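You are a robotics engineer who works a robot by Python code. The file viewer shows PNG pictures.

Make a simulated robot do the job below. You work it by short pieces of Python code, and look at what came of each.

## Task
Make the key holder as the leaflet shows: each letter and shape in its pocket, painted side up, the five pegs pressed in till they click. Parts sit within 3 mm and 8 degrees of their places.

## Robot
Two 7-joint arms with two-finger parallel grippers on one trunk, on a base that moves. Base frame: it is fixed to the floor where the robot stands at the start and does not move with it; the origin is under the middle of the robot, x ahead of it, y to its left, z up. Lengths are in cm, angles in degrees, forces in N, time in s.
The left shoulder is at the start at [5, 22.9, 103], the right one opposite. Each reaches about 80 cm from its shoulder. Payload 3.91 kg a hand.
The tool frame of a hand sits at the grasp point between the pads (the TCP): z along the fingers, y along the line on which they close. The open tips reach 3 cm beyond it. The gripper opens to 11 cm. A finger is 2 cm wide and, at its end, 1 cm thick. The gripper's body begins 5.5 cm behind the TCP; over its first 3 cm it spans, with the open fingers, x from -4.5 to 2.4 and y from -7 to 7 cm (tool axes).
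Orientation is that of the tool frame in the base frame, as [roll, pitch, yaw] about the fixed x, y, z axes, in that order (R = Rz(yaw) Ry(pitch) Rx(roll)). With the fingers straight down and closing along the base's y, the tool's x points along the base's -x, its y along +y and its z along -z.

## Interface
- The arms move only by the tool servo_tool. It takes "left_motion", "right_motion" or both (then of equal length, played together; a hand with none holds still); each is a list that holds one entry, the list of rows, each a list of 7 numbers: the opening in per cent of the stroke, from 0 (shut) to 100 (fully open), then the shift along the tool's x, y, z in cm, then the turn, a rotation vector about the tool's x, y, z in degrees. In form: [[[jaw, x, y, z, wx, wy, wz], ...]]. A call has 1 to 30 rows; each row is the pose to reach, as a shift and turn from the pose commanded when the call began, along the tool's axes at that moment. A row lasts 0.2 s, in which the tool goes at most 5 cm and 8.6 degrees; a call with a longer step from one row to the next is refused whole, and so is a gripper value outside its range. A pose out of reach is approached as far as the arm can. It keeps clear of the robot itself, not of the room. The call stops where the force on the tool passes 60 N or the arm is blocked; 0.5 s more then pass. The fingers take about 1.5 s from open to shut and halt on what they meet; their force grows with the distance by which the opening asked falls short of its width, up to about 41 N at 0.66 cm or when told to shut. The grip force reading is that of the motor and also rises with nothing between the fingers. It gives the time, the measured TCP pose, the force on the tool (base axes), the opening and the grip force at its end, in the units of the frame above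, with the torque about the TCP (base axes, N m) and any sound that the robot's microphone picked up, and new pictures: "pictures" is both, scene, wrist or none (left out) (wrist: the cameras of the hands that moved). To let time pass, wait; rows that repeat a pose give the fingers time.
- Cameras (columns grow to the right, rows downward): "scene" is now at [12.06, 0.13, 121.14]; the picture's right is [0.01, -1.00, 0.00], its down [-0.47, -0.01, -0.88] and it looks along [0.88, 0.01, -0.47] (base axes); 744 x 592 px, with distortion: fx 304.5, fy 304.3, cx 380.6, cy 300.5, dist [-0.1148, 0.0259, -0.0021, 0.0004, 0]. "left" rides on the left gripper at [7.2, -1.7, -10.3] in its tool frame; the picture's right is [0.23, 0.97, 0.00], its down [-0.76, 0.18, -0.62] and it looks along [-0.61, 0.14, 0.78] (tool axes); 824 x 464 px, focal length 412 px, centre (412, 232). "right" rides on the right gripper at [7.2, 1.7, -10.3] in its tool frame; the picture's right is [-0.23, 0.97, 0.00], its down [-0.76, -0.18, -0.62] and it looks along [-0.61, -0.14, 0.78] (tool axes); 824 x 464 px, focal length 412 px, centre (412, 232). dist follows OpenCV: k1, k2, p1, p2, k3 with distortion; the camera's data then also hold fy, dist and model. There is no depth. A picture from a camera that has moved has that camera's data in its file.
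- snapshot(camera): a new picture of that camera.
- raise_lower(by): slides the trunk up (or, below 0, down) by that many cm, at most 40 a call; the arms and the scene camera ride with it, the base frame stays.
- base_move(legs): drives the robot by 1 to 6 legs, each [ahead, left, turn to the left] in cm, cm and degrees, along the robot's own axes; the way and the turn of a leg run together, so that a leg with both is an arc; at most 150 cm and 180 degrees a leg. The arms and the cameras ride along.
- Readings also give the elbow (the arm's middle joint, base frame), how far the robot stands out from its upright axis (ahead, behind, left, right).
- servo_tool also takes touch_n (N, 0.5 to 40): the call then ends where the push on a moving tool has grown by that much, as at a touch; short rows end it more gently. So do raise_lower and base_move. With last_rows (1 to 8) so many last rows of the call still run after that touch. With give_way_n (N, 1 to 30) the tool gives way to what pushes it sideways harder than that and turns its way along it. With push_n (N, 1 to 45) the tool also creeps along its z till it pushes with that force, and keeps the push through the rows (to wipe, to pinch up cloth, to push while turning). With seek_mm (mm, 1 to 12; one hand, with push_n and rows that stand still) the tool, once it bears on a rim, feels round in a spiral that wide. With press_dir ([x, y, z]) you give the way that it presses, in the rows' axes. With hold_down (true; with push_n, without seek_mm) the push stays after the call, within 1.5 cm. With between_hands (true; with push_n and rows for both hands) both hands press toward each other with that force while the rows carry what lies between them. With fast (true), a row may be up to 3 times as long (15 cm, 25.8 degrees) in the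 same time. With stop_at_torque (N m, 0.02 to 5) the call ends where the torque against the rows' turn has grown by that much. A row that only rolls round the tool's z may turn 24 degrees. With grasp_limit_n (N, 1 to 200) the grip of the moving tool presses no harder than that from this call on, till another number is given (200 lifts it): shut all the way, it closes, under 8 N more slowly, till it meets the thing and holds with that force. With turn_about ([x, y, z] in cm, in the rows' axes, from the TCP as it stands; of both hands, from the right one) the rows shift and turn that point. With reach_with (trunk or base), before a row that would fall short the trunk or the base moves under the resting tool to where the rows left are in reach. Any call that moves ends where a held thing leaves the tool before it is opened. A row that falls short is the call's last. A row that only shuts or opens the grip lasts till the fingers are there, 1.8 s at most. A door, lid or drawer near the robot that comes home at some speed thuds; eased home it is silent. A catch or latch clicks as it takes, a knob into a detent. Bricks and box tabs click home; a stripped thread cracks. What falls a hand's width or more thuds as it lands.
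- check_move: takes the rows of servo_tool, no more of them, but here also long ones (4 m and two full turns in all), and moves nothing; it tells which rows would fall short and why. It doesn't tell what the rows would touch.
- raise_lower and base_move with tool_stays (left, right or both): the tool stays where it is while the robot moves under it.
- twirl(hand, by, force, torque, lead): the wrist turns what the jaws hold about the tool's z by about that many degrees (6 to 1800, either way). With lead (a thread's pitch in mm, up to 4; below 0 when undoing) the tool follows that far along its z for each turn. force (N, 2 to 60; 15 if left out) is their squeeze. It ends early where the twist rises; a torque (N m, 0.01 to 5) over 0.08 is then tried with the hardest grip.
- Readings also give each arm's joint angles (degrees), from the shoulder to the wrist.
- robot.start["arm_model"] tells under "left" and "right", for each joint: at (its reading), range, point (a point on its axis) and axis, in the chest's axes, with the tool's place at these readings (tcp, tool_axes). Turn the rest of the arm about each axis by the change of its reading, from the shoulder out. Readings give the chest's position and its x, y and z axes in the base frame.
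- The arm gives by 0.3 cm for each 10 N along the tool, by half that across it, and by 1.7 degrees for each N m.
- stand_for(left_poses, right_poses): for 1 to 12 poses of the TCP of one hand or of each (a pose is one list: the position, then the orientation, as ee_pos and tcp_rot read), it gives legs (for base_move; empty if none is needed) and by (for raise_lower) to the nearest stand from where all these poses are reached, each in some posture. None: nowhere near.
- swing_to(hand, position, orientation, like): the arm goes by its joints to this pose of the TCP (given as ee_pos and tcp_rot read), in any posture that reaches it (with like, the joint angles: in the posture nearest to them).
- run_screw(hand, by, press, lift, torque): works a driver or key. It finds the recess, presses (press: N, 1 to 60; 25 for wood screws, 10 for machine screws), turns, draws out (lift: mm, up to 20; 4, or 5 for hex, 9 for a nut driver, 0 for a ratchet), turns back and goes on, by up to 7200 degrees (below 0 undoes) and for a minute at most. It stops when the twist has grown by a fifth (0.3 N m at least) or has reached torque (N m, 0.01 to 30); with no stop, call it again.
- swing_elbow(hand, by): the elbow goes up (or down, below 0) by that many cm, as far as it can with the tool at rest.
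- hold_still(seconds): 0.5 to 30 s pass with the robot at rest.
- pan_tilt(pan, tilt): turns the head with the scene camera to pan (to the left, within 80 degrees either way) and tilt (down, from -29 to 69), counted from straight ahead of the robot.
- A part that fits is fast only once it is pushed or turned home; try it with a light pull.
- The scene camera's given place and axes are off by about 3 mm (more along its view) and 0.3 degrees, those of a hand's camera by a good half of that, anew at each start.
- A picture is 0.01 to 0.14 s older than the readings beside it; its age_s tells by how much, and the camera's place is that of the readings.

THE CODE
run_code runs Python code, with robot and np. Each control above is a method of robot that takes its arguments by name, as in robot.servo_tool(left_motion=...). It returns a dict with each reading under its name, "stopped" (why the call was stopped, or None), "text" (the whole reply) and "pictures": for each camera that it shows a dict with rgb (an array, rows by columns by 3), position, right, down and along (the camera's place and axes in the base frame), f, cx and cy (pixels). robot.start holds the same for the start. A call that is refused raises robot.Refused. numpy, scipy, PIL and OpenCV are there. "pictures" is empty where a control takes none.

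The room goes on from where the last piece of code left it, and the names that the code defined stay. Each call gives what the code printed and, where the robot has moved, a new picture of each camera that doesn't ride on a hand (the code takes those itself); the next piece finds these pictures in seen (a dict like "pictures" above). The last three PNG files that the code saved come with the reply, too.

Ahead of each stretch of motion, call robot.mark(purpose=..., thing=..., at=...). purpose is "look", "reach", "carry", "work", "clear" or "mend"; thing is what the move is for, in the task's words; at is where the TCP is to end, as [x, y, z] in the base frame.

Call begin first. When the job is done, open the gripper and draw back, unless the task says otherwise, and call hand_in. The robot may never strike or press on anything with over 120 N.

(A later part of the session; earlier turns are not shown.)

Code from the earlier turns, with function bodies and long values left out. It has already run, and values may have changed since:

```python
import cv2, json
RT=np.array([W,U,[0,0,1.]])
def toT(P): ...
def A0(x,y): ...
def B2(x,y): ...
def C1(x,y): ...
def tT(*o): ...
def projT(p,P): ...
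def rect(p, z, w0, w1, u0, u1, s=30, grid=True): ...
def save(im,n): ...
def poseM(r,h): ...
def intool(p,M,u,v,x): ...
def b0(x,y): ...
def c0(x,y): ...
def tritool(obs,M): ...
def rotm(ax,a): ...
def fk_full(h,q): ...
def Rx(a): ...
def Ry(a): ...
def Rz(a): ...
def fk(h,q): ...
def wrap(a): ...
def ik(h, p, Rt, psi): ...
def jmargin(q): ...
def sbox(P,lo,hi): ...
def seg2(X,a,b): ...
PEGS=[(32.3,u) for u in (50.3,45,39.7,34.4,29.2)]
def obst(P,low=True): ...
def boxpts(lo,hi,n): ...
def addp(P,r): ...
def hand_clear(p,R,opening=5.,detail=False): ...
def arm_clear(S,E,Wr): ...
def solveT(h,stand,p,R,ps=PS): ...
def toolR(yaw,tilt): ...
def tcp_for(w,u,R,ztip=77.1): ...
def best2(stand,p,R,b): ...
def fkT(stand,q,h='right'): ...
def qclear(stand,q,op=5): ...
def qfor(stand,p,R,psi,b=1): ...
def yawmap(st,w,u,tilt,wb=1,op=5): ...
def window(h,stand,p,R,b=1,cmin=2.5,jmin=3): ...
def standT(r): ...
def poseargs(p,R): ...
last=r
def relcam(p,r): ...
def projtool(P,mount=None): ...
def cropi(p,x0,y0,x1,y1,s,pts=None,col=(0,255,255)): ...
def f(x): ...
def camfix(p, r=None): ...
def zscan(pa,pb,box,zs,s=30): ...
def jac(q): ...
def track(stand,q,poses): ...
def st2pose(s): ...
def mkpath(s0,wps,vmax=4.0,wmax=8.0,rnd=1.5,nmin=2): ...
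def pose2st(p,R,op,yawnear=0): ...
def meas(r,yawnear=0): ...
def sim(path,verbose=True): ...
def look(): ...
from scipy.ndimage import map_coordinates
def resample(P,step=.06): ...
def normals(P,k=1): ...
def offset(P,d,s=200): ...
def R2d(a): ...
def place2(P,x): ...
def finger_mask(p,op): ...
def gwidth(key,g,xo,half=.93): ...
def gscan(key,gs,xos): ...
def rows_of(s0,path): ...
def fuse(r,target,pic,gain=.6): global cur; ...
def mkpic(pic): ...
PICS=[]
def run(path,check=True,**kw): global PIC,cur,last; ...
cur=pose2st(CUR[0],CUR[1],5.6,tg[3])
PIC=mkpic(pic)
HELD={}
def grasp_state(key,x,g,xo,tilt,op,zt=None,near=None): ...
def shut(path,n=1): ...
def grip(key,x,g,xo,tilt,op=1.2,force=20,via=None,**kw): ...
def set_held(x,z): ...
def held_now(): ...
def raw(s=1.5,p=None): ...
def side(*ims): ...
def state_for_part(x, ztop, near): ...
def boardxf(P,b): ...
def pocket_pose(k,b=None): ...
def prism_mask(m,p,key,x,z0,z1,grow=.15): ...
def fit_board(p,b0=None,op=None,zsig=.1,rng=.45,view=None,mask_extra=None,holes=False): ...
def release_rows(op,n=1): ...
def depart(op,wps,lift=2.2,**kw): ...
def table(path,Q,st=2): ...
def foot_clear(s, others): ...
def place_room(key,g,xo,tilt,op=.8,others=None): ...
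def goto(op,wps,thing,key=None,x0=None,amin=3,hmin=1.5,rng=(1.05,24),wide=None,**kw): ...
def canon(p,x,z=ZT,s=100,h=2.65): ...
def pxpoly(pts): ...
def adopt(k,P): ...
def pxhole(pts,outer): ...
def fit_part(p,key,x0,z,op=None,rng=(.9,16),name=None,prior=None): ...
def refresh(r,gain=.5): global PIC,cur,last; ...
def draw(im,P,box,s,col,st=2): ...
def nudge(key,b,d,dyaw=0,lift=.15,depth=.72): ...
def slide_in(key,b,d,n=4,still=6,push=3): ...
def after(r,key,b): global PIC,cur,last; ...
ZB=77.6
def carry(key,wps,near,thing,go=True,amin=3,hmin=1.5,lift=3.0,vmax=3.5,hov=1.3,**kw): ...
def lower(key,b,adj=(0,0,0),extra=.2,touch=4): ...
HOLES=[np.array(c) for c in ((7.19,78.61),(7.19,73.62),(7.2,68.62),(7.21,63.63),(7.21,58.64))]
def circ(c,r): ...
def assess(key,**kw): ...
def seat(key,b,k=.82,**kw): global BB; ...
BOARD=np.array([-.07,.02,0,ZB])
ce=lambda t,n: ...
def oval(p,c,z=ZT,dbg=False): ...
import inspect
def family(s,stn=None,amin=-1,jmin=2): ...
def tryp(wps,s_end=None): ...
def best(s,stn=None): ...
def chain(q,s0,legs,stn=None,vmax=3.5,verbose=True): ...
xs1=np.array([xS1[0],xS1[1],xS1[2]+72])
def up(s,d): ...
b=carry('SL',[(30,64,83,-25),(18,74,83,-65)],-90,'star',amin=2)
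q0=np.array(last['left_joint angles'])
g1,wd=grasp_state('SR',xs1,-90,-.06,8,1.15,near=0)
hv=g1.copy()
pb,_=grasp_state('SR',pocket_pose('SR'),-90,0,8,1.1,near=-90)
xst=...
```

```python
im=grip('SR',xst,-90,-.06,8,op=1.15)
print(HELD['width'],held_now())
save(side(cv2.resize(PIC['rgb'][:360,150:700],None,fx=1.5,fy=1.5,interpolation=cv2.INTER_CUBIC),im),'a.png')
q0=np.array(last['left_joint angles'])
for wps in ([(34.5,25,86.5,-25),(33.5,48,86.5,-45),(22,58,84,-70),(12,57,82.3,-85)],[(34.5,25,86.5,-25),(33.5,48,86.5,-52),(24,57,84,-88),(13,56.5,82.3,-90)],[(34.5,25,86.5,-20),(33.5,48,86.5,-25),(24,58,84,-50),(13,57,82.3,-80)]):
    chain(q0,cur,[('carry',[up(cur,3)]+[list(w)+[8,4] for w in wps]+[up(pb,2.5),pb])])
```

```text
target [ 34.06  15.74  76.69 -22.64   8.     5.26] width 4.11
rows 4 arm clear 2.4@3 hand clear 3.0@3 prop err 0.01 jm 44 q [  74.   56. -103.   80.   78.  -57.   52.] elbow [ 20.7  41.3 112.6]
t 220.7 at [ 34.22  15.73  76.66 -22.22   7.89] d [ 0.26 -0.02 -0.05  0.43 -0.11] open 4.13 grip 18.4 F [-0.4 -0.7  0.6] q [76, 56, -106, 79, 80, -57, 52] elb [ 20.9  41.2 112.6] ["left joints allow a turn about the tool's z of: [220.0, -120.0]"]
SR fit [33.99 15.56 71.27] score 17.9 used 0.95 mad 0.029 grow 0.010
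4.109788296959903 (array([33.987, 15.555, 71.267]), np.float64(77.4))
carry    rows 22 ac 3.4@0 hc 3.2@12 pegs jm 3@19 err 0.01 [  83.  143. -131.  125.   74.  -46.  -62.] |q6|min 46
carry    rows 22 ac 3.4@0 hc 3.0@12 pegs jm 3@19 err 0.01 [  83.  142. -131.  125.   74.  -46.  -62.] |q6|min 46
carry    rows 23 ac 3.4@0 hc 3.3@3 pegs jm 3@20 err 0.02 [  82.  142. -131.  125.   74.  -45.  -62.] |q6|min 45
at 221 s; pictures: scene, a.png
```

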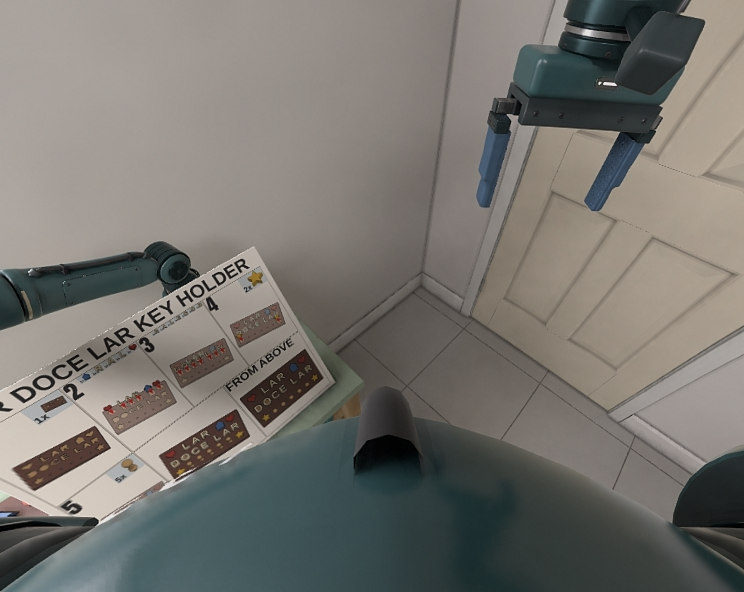

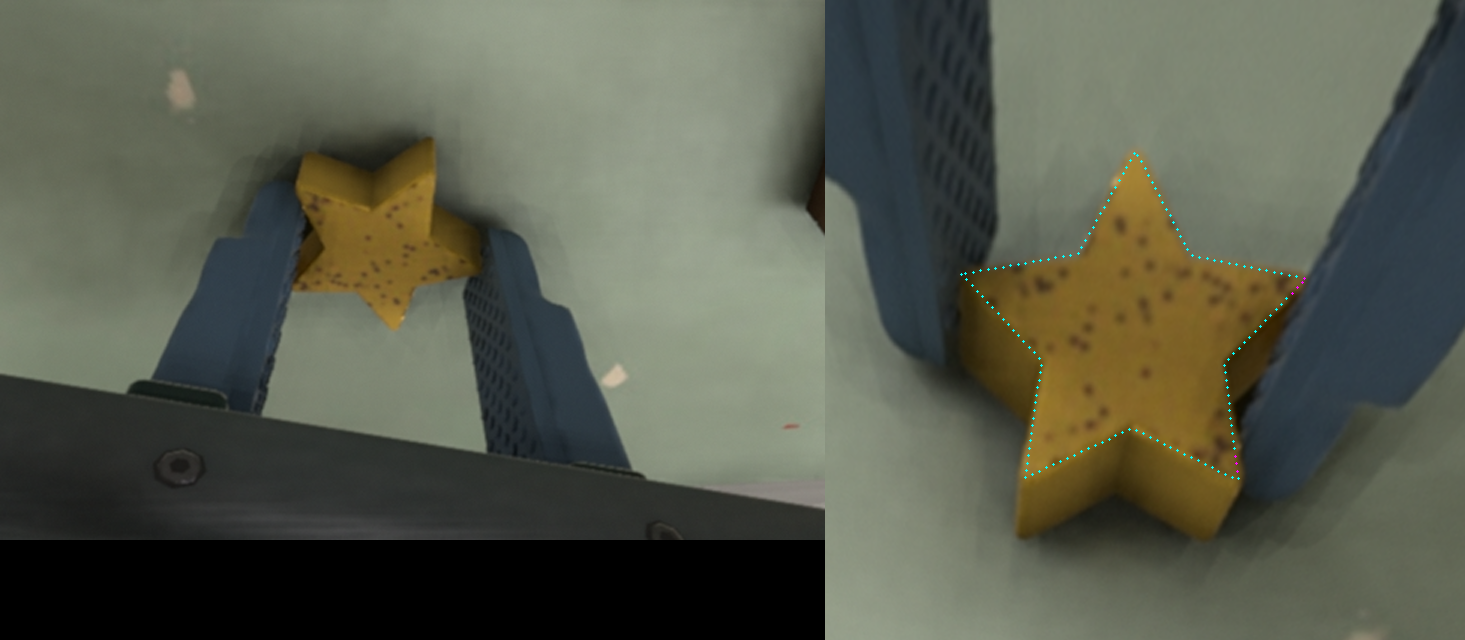

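```python
b=carry('SR',[(34.5,25,86.5,-25),(33.5,48,86.6,-45),(23,58,84.5,-70),(12,57,82.5,-88)],-90,'star',amin=2)
```

```text
rows 24 arm clear 3.3@0 hand clear 3.0@21 leaf err 0.01 jm 2 q [  81.  144. -128.  127.   76.  -49.  -66.] elbow [-12.8  67.5 120.4]
t 226.0 at [  7.66  53.37  79.52 -93.48   7.76] d [ 0.19  0.1  -0.24 -0.   -0.13] open 4.1 grip 18.0 F [ 0.4 -0.6 -0.1] q [61, 132, -125, 126, 80, -29, -59] elb [ -4.7  66.2 126.8] ["left joints allow a turn about the tool's z of: [290.0, -240.0]"]
SR fit [ 7.43 53.57  0.28] score 22.0 used 0.89 mad 0.020 grow 0.020
moved in hand [0.01 0.03 0.29]
board [-0.093 -0.112  0.007 77.598] grow -0.023 n 32 of 45 mad 0.008
to go [-0.14 -0.23 -0.28] bottom above board 1.16
at 226 s; pictures: scene, a.png
```

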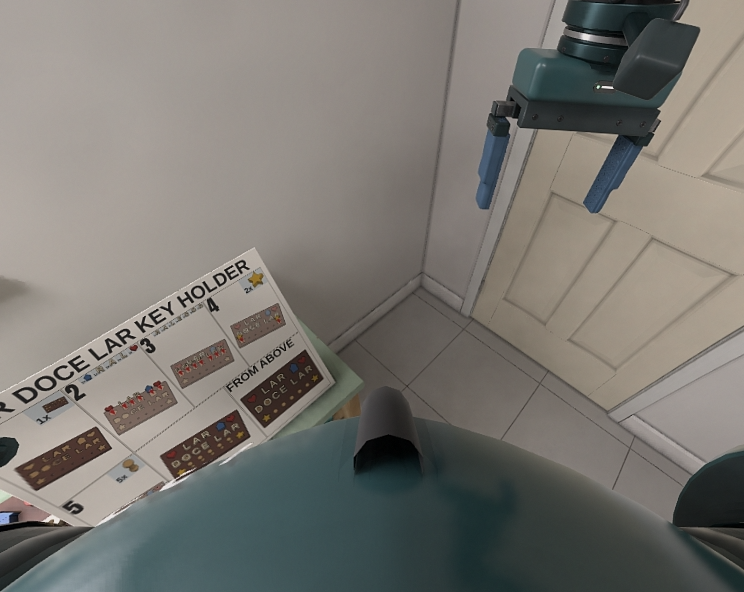

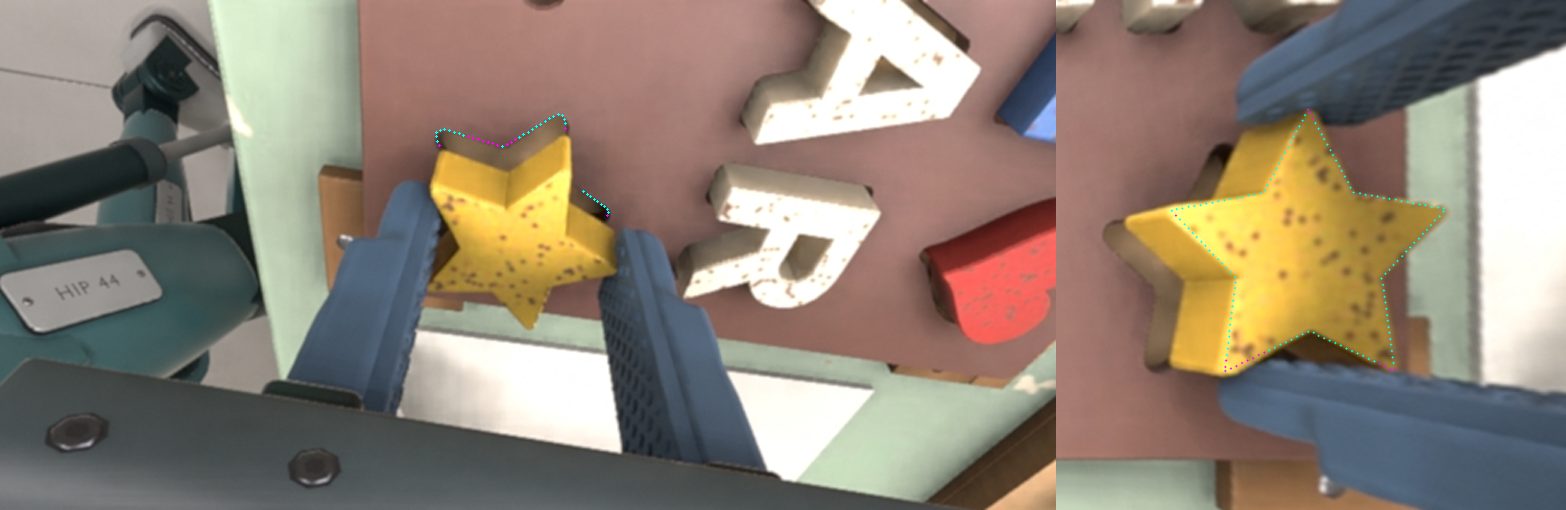

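```python
seat('SR',b)
```

```text
STOPPED: stopped in row 8 (left hand): the force on the tool changed by as much as was asked; the commanded pose now lies on the row's line, as far along as the tool got
t 228.2 at [  7.63  53.22  77.99 -93.77   7.67] d [ 0.08  0.04  0.3  -0.   -0.09] open 4.1 grip 18.3 F [-0.2  0.8  0.7] q [62, 129, -128, 125, 76, -27, -56] elb [ -3.9  66.2 125.9] ["left joints allow a turn about the tool's z of: [290.0, -240.0]", "stopped in row 8 (left hand): the force on the tool changed by as much as was asked; the commanded pose now lies on the row's line, as far along as the tool got"]
bottom below the board top: 0.37 xy off [ 0.08  0.04 -0.  ]
SR fit [ 7.4  53.4  -0.25] score 25.8 used 0.88 mad 0.024 grow 0.025
moved in hand [ 0.   -0.01 -0.26]
code40:30: RuntimeWarning: Mean of empty slice.
  bb=b+[dw,du,0,0];X=boardxf(X0,bb);A=samp(X-.1*N0,b[3],img);B=samp(X+.05*N0,b[3],img);sc=(np.minimum(np.linalg.norm(A-B,axis=1),45)*mauve(B)).mean()
numpy/_core/_methods.py:144: RuntimeWarning: invalid value encountered in divide
  ret = ret.dtype.type(ret / rcount)
Traceback (most recent call last):
  File "code86", line 5, in seat
    r=lower(key,b,adj=adj,**kw);BB=assess(key,b0=b,zsig=.15)
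                                   ~~~~~~^^^^^^^^^^^^^^^^^^^
  File "code80", line 7, in assess
    b,ov=fit_board(PIC,holes=True,**kw);t=pocket_pose(key,b);print('to go',np.r_[t[:2]-x2[:2],wrap(t[2]-x2[2])].round(2),'bottom above board %.2f'%(z-1.5-b[3]))
         ~~~~~~~~~^^^^^^^^^^^^^^^^^^^^^
  File "code40", line 35, in fit_board
    X=boardxf(X0,b)+gr*N0;G=X[:,None]+ts[None,:,None]*N0[:,None];I=samp(G,b[3],img);c=I[:,-2:].mean(1)
      ~~~~~~~^^^^^^
  File "code39", line 6, in boardxf
    def boardxf(P,b): return (np.atleast_2d(P)-BC)@R2d(b[2]).T+BC+b[:2]
                                                       ~^^^
TypeError: 'NoneType' object is not subscriptable
at 228 s; pictures: scene
```

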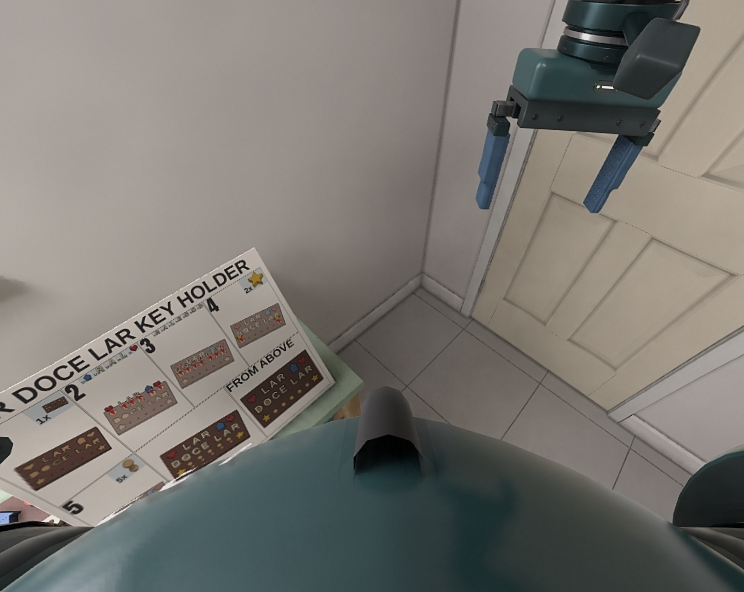

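```python
save(cv2.resize(PIC['rgb'][:340,60:764],None,fx=1.5,fy=1.5,interpolation=cv2.INTER_CUBIC),'a.png')
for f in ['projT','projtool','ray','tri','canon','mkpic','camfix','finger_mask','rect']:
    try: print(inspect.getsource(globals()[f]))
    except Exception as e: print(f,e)
crops=[]
for i,(p,r) in enumerate(PICS):
    for k,(w,u) in enumerate(PEGS):
        X=np.array([[w,u,80.]]);d=(X[0]-toT(p['position']))@(RT@p['along'])
        if d<3: continue
        q=projT(p,X)[0]
        if 20<q[0]<804 and 20<q[1]<300 and d<32: print(i,k,q.round(),'depth %.1f'%d,toT(p['position']).round(1));crops.append((i,k,q,d))
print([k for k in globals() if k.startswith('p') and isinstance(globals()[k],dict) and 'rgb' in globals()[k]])
```

```text
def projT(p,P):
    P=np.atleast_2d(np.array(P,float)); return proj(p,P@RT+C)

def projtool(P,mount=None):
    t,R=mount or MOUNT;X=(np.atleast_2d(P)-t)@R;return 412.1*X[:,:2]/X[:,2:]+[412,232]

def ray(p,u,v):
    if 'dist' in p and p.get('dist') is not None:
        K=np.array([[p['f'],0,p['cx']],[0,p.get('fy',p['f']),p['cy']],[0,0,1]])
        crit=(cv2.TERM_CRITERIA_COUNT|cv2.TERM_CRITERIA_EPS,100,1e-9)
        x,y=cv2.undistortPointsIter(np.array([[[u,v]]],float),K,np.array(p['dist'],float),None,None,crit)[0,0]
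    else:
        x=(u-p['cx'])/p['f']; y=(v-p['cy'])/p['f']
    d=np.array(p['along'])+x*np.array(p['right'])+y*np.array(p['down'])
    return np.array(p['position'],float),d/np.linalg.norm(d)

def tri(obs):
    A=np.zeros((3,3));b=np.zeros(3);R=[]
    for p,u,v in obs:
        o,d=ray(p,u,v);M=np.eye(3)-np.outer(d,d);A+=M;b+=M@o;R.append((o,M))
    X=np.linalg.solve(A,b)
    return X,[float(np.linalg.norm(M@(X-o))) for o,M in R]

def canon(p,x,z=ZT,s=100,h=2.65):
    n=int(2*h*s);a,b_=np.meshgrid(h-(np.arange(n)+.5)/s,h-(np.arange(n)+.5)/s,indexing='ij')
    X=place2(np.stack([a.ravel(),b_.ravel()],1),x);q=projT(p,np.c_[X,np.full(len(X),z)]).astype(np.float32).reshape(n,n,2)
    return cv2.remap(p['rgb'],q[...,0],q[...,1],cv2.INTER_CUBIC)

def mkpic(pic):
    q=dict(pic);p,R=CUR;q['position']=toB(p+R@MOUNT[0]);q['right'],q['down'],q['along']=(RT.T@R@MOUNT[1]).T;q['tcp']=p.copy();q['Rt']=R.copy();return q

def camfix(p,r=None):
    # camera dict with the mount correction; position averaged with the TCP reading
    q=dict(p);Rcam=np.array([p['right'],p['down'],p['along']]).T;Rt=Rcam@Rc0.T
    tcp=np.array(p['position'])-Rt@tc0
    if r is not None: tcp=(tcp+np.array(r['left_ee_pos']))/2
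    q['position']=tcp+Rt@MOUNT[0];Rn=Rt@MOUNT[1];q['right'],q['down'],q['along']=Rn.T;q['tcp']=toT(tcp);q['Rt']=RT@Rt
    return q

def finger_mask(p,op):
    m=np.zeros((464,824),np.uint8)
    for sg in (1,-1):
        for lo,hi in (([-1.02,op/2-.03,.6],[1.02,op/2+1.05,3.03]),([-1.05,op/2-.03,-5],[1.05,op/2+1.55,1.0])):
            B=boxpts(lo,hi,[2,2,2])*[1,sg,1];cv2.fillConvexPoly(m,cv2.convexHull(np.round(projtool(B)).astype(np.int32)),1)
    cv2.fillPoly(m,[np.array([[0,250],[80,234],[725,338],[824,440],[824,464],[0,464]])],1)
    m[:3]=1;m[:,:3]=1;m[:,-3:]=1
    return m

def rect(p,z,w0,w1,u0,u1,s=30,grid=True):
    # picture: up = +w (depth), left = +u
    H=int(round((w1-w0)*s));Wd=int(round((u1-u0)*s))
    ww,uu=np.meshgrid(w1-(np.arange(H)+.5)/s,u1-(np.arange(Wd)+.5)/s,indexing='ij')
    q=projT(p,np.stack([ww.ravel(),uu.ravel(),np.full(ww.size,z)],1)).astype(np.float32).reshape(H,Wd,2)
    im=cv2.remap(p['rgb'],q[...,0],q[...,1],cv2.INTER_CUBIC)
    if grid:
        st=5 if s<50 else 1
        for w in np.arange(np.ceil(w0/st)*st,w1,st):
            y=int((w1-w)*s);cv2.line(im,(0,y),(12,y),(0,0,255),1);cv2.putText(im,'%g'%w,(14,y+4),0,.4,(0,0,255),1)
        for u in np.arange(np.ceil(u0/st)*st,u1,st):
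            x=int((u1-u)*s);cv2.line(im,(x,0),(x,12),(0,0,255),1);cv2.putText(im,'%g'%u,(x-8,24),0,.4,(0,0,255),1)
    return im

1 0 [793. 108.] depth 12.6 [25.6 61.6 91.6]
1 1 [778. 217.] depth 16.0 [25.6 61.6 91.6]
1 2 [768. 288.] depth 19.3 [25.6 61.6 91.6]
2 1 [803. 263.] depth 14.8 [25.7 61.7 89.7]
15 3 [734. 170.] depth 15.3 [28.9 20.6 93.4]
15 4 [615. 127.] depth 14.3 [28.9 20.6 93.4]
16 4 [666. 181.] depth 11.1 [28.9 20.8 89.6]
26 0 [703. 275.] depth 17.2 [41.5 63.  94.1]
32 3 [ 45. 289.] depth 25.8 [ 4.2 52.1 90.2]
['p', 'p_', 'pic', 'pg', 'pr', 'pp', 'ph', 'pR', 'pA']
at 228 s; pictures: a.png
```

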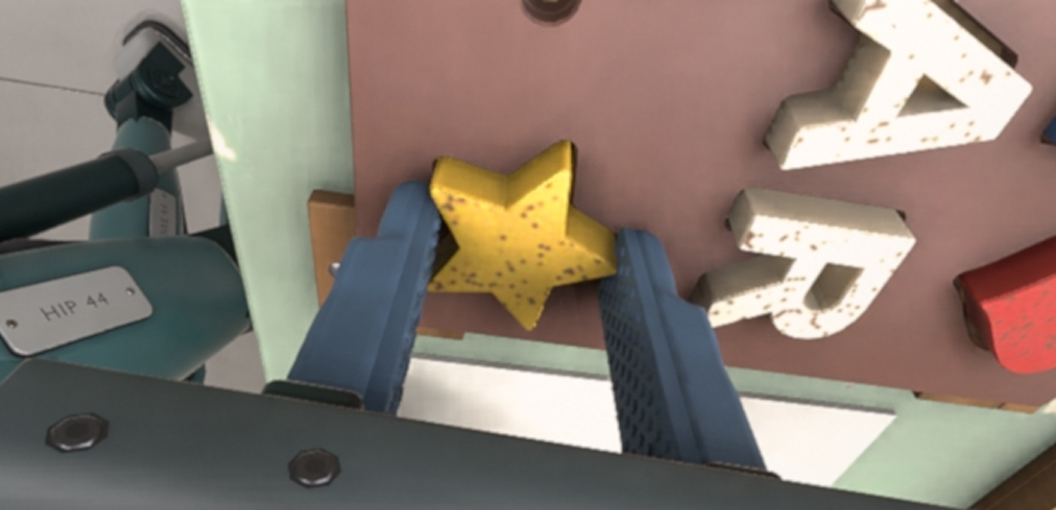

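```python
def virt(p,X,upv=(0,0,1.),half=3.6,n=500):
    # virtual camera looking at X from the picture's place, world-up upright
    c=toT(p['position']);X=np.array(X,float);a=X-c;d=np.linalg.norm(a);a/=d;r=np.cross(a,upv);r/=np.linalg.norm(r);dn=np.cross(a,r)
    g=(np.arange(n)+.5)/n*2*half-half;P=X+g[None,:,None]*r+g[:,None,None]*dn
    q=projT(p,P.reshape(-1,3)).astype(np.float32).reshape(n,n,2)
    f=lambda Y:np.stack([((np.atleast_2d(Y)-c)@r),((np.atleast_2d(Y)-c)@dn)],1)/((np.atleast_2d(Y)-c)@a)[:,None]*d/(2*half)*n+n/2-.5
    return cv2.remap(p['rgb'],q[...,0],q[...,1],cv2.INTER_CUBIC),f
ims=[]
for i,k in [(1,0),(15,4),(16,4),(26,0),(15,3),(1,1)]:
    im,f=virt(PICS[i][0],(PEGS[k][0],PEGS[k][1]-.1,80))
    for z in np.arange(77,83.1,1):
        a=f([PEGS[k][0],PEGS[k][1]-.1,z])[0];cv2.circle(im,tuple(np.round(a).astype(int).tolist()),2,(0,255,255),-1)
    ims.append(im)
save(np.vstack([np.hstack(ims[:3]),np.hstack(ims[3:])]),'a.png')
```

```text
at 228 s; pictures: a.png
```

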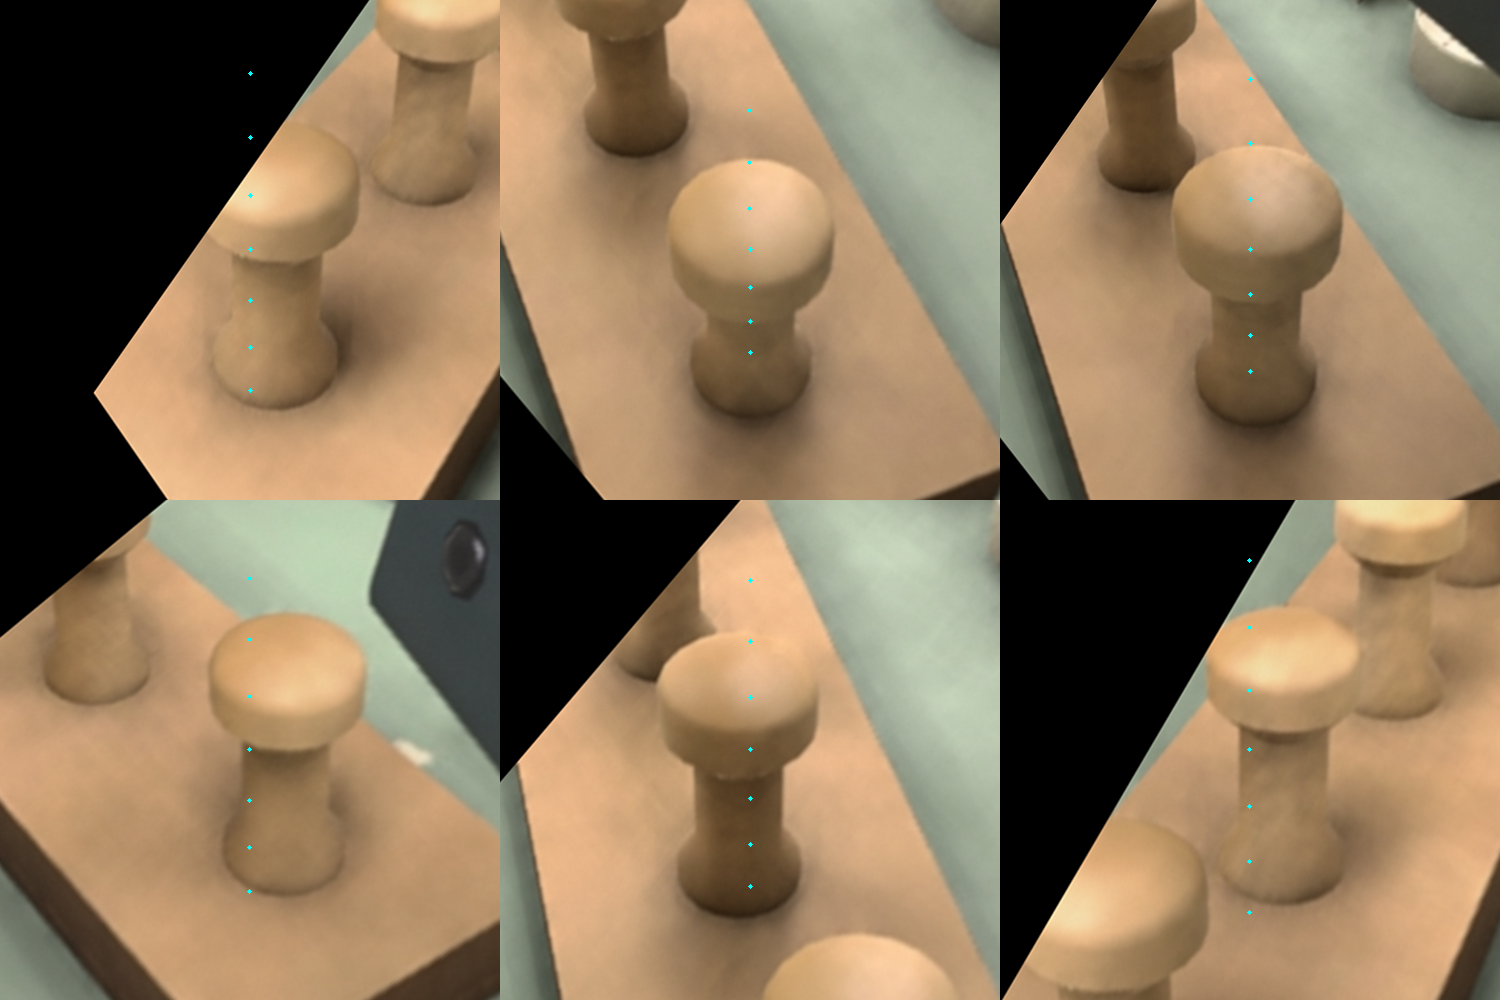

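```python
from scipy.optimize import least_squares
# peg model: origin at the collar's base; dims: rh,z1,z2,rs,rc
def peg_edges(cam,o,ax,D):
    rh,z1,z2,rs,rc=D[:5];ax=np.array(ax,float)/np.linalg.norm(ax);v=cam-o;f=v-ax*(v@ax);dist=np.linalg.norm(f);f/=dist;s=np.cross(ax,f)
    P=[];T=[];K=[]
    def arc(r,z,a0,a1,n,k):
        a=np.radians(np.linspace(a0,a1,n))[:,None];P.append(o+ax*z+r*(np.cos(a)*f+np.sin(a)*s));T.append(-np.sin(a)*f+np.cos(a)*s);K.extend([k]*n)
    def sil(r,za,zb,n,k):
        a=np.arccos(r/dist)
        for sg in (1,-1): P.append(o+ax*np.linspace(za,zb,n)[:,None]+r*(np.cos(a)*f+sg*np.sin(a)*s));T.append(np.tile(ax,(n,1)));K.extend([k]*n)
    arc(rc,0,-80,80,21,0);arc(rh,z1,-75,75,19,1);arc(rh,z2,100,260,21,2);sil(rh,z1+.08,z2-.1,4,3)
    el=(v@ax-z1)/dist;zv=z1-np.sqrt(rh*rh-rs*rs)*el-.1
    if zv>1.0: sil(rs,.9,zv,5,4)
    else: sil(rs,.9,.9,5,-1)
    return np.vstack(P),np.vstack(T),np.array(K)
def find_edges(p,P,T,hw,mask=None):
    q=projT(p,P);t=projT(p,P+.01*T)-q;t/=np.linalg.norm(t,axis=1)[:,None];n=np.c_[-t[:,1],t[:,0]]
    if 'lg' not in p: p['lg']=cv2.GaussianBlur(np.log(p['rgb'].astype(np.float32)+12)*100,(0,0),.8)
    ts=np.arange(-hw,hw+.01,.25);I=0
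    for dt in (-1,0,1):
        G=q[:,None]+ts[None,:,None]*n[:,None]+dt*t[:,None];I=I+np.stack([map_coordinates(p['lg'][...,c],[G[...,1],G[...,0]],order=1,mode='nearest') for c in range(3)],-1)/3
    g=np.linalg.norm(np.gradient(I,axis=1),axis=2)*4;i=(g*np.exp(-(ts/hw)**2*.5)).argmax(1);gm=g[np.arange(len(g)),i]
    ok=(gm>2)&(i>0)&(i<len(ts)-1)&(q[:,0]>4)&(q[:,0]<820)&(q[:,1]>4)&(q[:,1]<460)
    if mask is not None: ok&=map_coordinates(mask,[q[:,1],q[:,0]],order=0,cval=1)==0
    return q+ts[i][:,None]*n,n,ok,np.minimum(gm,10)
views=[(1,0),(26,0),(15,4),(16,4),(15,3),(1,1),(1,2)]
x=np.r_[1.07,3.0,3.65,.65,.95,77.55, 32.0,49.85, 32.0,44.7, 32.1,39.5, 32.15,34.3, 32.2,29.1]
def o_of(x,k): return np.array([x[6+2*k],x[7+2*k],x[5]])
def draw_pegs(x):
    ims=[]
    for i,k in views[:6]:
        p=PICS[i][0];im,f=virt(p,(x[6+2*k],x[7+2*k],79.5),half=3);P,T,K=peg_edges(toT(p['position']),o_of(x,k),[0,0,1],x)
        for a in f(P): cv2.circle(im,tuple(np.round(a).astype(int).tolist()),1,(0,255,255),-1)
        ims.append(im)
    save(np.vstack([np.hstack(ims[:3]),np.hstack(ims[3:])]),'a.png')
draw_pegs(x)
```

```text
at 228 s; pictures: a.png
```

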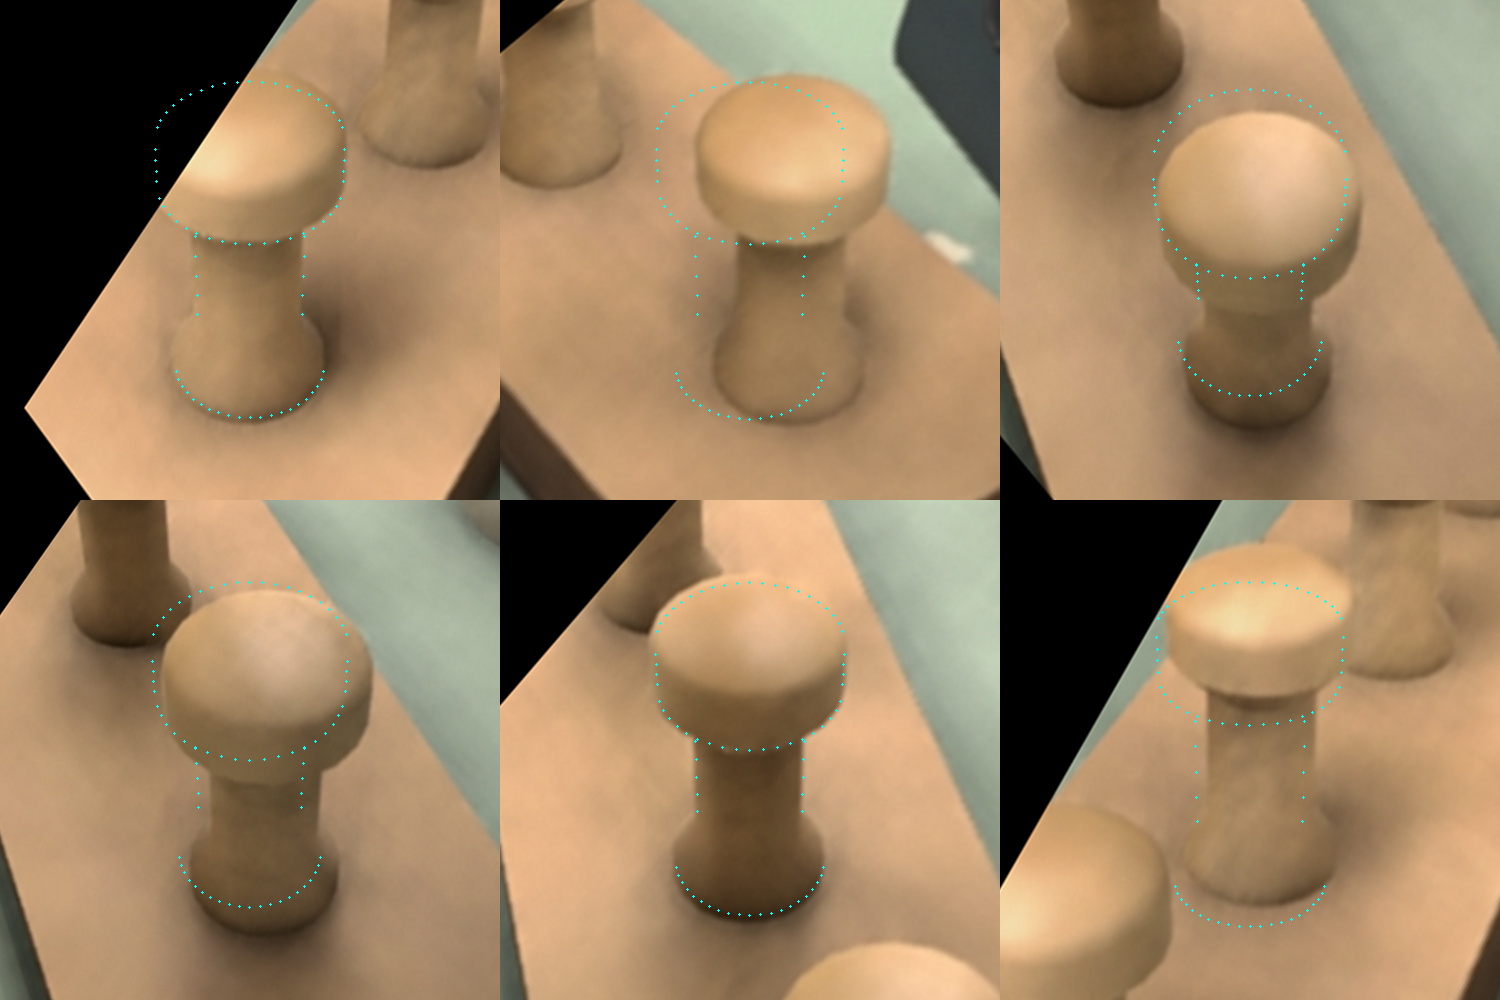

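```python
def vray(p,X,px,half=3,n=500):
    c=toT(p['position']);X=np.array(X,float);a=X-c;a/=np.linalg.norm(a);r=np.cross(a,[0,0,1.]);r/=np.linalg.norm(r);dn=np.cross(a,r)
    g=(np.array(px)+.5)/n*2*half-half;P=X+g[0]*r+g[1]*dn;return projT(p,P)[0]
man={(1,0):(249,422),(26,0):(289,423),(15,4):(258,428),(16,4):(264,436),(15,3):(249,418),(1,1):(259,404)}
obs={v:vray(PICS[v[0]][0],(x[6+2*v[1]],x[7+2*v[1]],79.5),px) for v,px in man.items()}
def res0(y):
    out=[]
    for (i,k),q in obs.items():
        p=PICS[i][0];o=np.array([y[1+2*k],y[2+2*k],y[0]]);c=toT(p['position']);f=(c-o)*[1,1,0];f/=np.linalg.norm(f)
        out+=list(projT(p,o+.97*f)[0]-q)
    return np.r_[out,(y[5:7]-(y[3:5]+y[7:9])/2)]
y=least_squares(res0,x[5:]).x;print(y.round(2),res0(y).round(1))
x[5:]=y
for hw in (6,4,3,2.5):
    E=[]
    for i,k in views[:6]:
        p=PICS[i][0];P,T,K=peg_edges(toT(p['position']),o_of(x,k),[0,0,1],x);E.append(find_edges(p,P,T,hw)+(K,))
    def res(x):
        out=[]
        for (i,k),(q,n,ok,gm,K) in zip(views,E):
            p=PICS[i][0];P,T,_=peg_edges(toT(p['position']),o_of(x,k),[0,0,1],x);out.append(((projT(p,P)-q)*n).sum(1)*ok*(K>=0)*np.sqrt(gm/10))
        return np.r_[np.concatenate(out),(x[10:12]-(x[8:10]+x[12:14])/2)*10]
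    x=least_squares(res,x,loss='cauchy',f_scale=.7).x;print(x.round(2),np.median(abs(res(x))))
draw_pegs(x)
```

```text
[77.94 31.79 50.32 31.87 44.69 31.97 39.33 32.06 33.96 32.12 28.43] [-0.9 -2.6  3.2  0.7 -1.2  0.6  1.  -0.4  0.   0.  -0.  -0.  -0.  -0. ]
[ 1.06  3.05  3.75  0.63  0.93 77.96 31.8  50.3  31.83 44.8  31.93 39.32 32.02 33.84 32.08 28.35] 0.4398619207734622
[ 1.06  3.05  3.74  0.63  0.93 77.98 31.79 50.31 31.82 44.83 31.92 39.33 32.02 33.83 32.08 28.34] 0.3170024692381537
[ 1.06  3.05  3.74  0.63  0.93 77.97 31.79 50.31 31.82 44.82 31.92 39.33 32.02 33.83 32.08 28.34] 0.2886838883773079
[ 1.07  3.06  3.74  0.63  0.93 77.97 31.79 50.31 31.82 44.82 31.92 39.32 32.02 33.83 32.08 28.35] 0.26943117227352564
at 228 s; pictures: a.png
```

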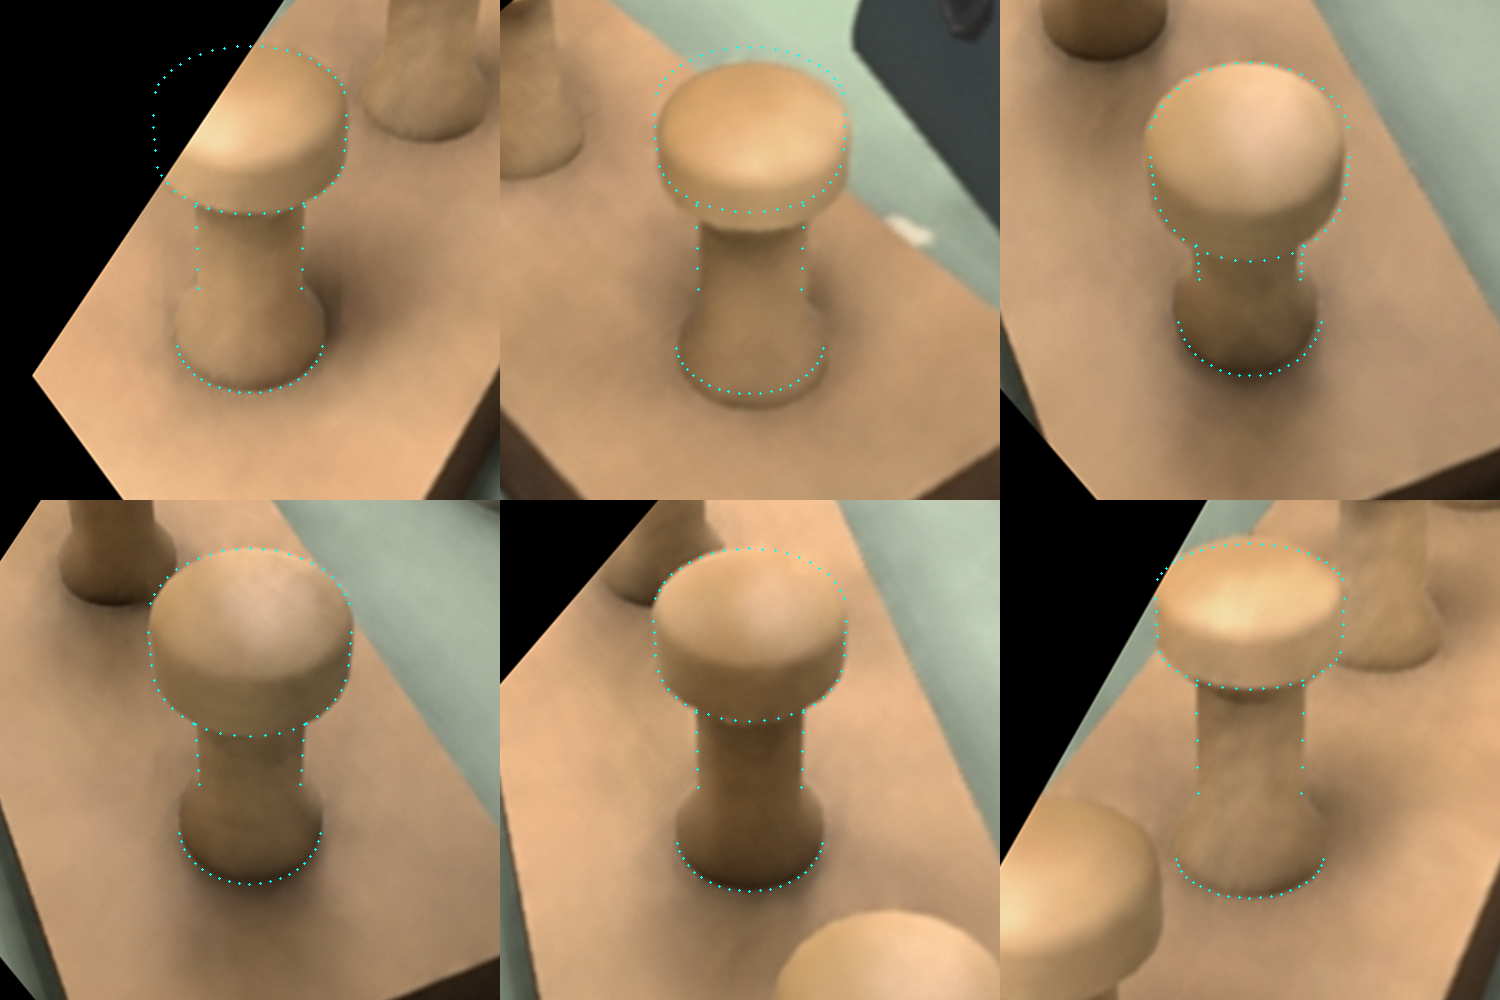

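```python
PD=np.array([1.08,3.06,3.74,.64,.94]);ZK=77.93
PEG0=[tuple(x[6+2*k:8+2*k].round(2)) for k in range(5)];PEGS=list(PEG0)
HOL=[boardxf(h,BOARD)[0] for h in HOLES];print(PEG0,np.round(HOL,2))
def peg_state(o,yaw,tilt,op,dz=0,above=1.5):
    # o: collar base; head's middle lies 'above' cm over the fingertips along the tool
    R=toolR(yaw,tilt);c=np.array(o)+[0,0,3.4+dz]+R[:,2]*above;return np.r_[c,yaw,tilt,op]
q0=np.array(last['left_joint angles'])
for yaw,tl in ((-90,8),(-60,8),(-60,0),(-30,8),(-90,0),(0,8)):
    print('yaw',yaw,'tilt',tl);q=q0;s0=cur.copy()
    for k in range(5):
        PEGS=PEG0[k+1:]
        g=peg_state([*PEG0[k],ZK],yaw,tl,3.4);pl=peg_state([*HOL[k],ZB],yaw,tl,2.2)
        cor=[] if k==0 else [(29,51,85,yaw,tl,3.4)]
        mid=[(21,57.5,85,yaw,tl,3.4)] if k in (0,4) else []
        q,s0,res=chain(q,s0,[('reach%d'%k,[up(s0,3.5)]+([(19,57.5,85,yaw,tl,3.4)] if k==0 else [])+cor+[up(g,3.5),g]),('carry%d'%k,[up(g,4)]+cor+(mid if k==4 else [])+[up(pl,4.5),pl])],verbose=False)
        print('  ',k,np.round(res,1).tolist(),q.round(0))
PEGS=list(PEG0)
```

```text
[(np.float64(31.79), np.float64(50.31)), (np.float64(31.82), np.float64(44.82)), (np.float64(31.92), np.float64(39.32)), (np.float64(32.02), np.float64(33.83)), (np.float64(32.08), np.float64(28.35))] [[ 7.12 78.63]
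 [ 7.12 73.64]
 [ 7.13 68.64]
 [ 7.14 63.65]
 [ 7.14 58.66]]
yaw -90 tilt 8
   0 [[7.1, 2.9, 12.9, 0.0], [7.6, 3.3, 2.5, 0.0]] [  83.  143. -129.   76.  118.  -55. -126.]
   1 [[4.6, 3.3, 3.3, 0.0], [5.2, 3.3, 1.6, 0.0]] [  76.  143. -129.   89.  117.  -47. -118.]
   2 [[3.2, 3.3, 2.9, 0.0], [4.0, 3.3, 1.6, 0.0]] [  71.  142. -129.  101.  113.  -40. -107.]
   3 [[2.8, 3.3, 3.4, 0.0], [3.5, 3.3, 3.4, 0.0]] [  65.  139. -129.  111.  108.  -32.  -95.]
   4 [[2.5, 4.9, 5.8, 0.0], [3.2, 5.1, 7.0, 0.0]] [  57.  134. -126.  119.   99.  -24.  -79.]
yaw -60 tilt 8
   0 [[6.4, 2.1, 12.4, 0.0], [6.8, 2.1, 1.2, 0.0]] [  81.  144. -130.   78.  122.  -49.  -99.]
   1 [[4.0, 2.1, 2.1, 0.0], [4.5, 2.1, 1.0, 0.0]] [  73.  143. -131.   91.  122.  -40.  -91.]
   2 [[2.8, 2.1, 2.5, 0.0], [3.5, 2.1, 1.8, 0.0]] [  67.  142. -131.  103.  118.  -31.  -81.]
   3 [[2.2, 2.1, 3.9, 0.0], [3.1, 2.1, 4.9, 0.0]] [  58.  137. -130.  113.  113.  -21.  -68.]
   4 [[1.4, 4.0, 7.3, 0.0], [2.2, 4.4, 10.8, 0.0]] [  40.  127. -123.  121.  105.   -5.  -50.]
yaw -60 tilt 0
   0 [[5.8, 2.3, 12.6, 0.0], [6.3, 2.3, 2.0, 0.0]] [  78.  143. -129.   84.  109.  -46.  -85.]
   1 [[3.8, 2.3, 3.1, 0.0], [4.5, 2.3, 1.6, 0.0]] [  72.  142. -129.   96.  105.  -40.  -74.]
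   2 [[3.0, 2.3, 3.3, 0.0], [3.7, 2.3, 2.8, 0.0]] [  66.  140. -129.  107.   98.  -34.  -60.]
   3 [[2.8, 2.3, 4.7, 0.0], [3.5, 2.3, 5.4, 0.0]] [  60.  136. -127.  116.   87.  -29.  -42.]
   4 [[2.5, 3.2, 7.5, 0.0], [3.2, 4.2, 8.3, 0.0]] [  58.  133. -125.  124.   73.  -30.  -22.]
yaw -30 tilt 8
   0 [[5.4, 1.0, 11.7, 0.0], [5.9, 1.0, 1.1, 0.0]] [  77.  144. -132.   82.  125.  -41.  -70.]
   1 [[3.3, 1.0, 2.2, 0.0], [4.0, 1.1, 1.9, 0.0]] [  69.  142. -133.   95.  125.  -30.  -62.]
   2 [[2.6, 1.0, 3.6, 0.0], [3.6, 1.1, 3.7, 0.0]] [  61.  139. -133.  106.  122.  -20.  -52.]
   3 [[1.3, 1.0, 6.0, 0.0], [2.4, 1.0, 8.3, 0.0]] [  48.  132. -130.  116.  117.   -8.  -38.]
   4 [[-2.6, 2.3, 10.9, 0.0], [-1.5, 2.3, 15.0, 0.0]] [  21.  121. -116.  124.  121.   11.  -29.]
yaw -90 tilt 0
   0 [[5.8, 2.9, 13.1, 0.0], [6.3, 3.5, 2.2, 0.0]] [  78.  142. -129.   84.  110.  -46. -116.]
   1 [[3.8, 3.5, 3.3, 0.0], [4.5, 3.5, 1.9, 0.0]] [  72.  142. -129.   96.  105.  -39. -104.]
   2 [[3.0, 3.5, 3.6, 0.0], [3.7, 3.5, 3.1, 0.0]] [  65.  140. -129.  107.   99.  -33.  -90.]
   3 [[2.8, 3.5, 5.0, 0.0], [3.5, 3.5, 5.8, 0.0]] [  59.  136. -127.  116.   88.  -28.  -72.]
   4 [[2.4, 3.6, 7.9, 0.0], [3.2, 4.5, 8.7, 0.0]] [  57.  133. -125.  124.   73.  -29.  -52.]
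yaw 0 tilt 8
   0 [[4.4, 1.2, 10.8, 0.0], [4.8, 1.2, 1.1, 0.0]] [  74.  143. -133.   86.  122.  -34.  -35.]
   1 [[2.9, 1.2, 2.4, 0.0], [3.7, 1.2, 1.9, 0.0]] [  66.  142. -134.   98.  118.  -24.  -24.]
   2 [[2.3, 0.8, 3.9, 0.0], [3.3, 1.0, 5.2, 0.0]] [  55.  136. -133.  109.  112.  -12.  -10.]
   3 [[0.3, -0.0, 7.8, 0.0], [1.6, 0.2, 14.1, 0.0]] [  22.  121. -120.  118.  109.   12.   11.]
   4 [[5.0, -0.4, 7.7, 0.0], [5.2, -0.4, 11.8, 0.0]] [ -9. 117. -97. 127. 125.  25.   6.]
at 228 s; pictures: none, as the robot has not moved
```

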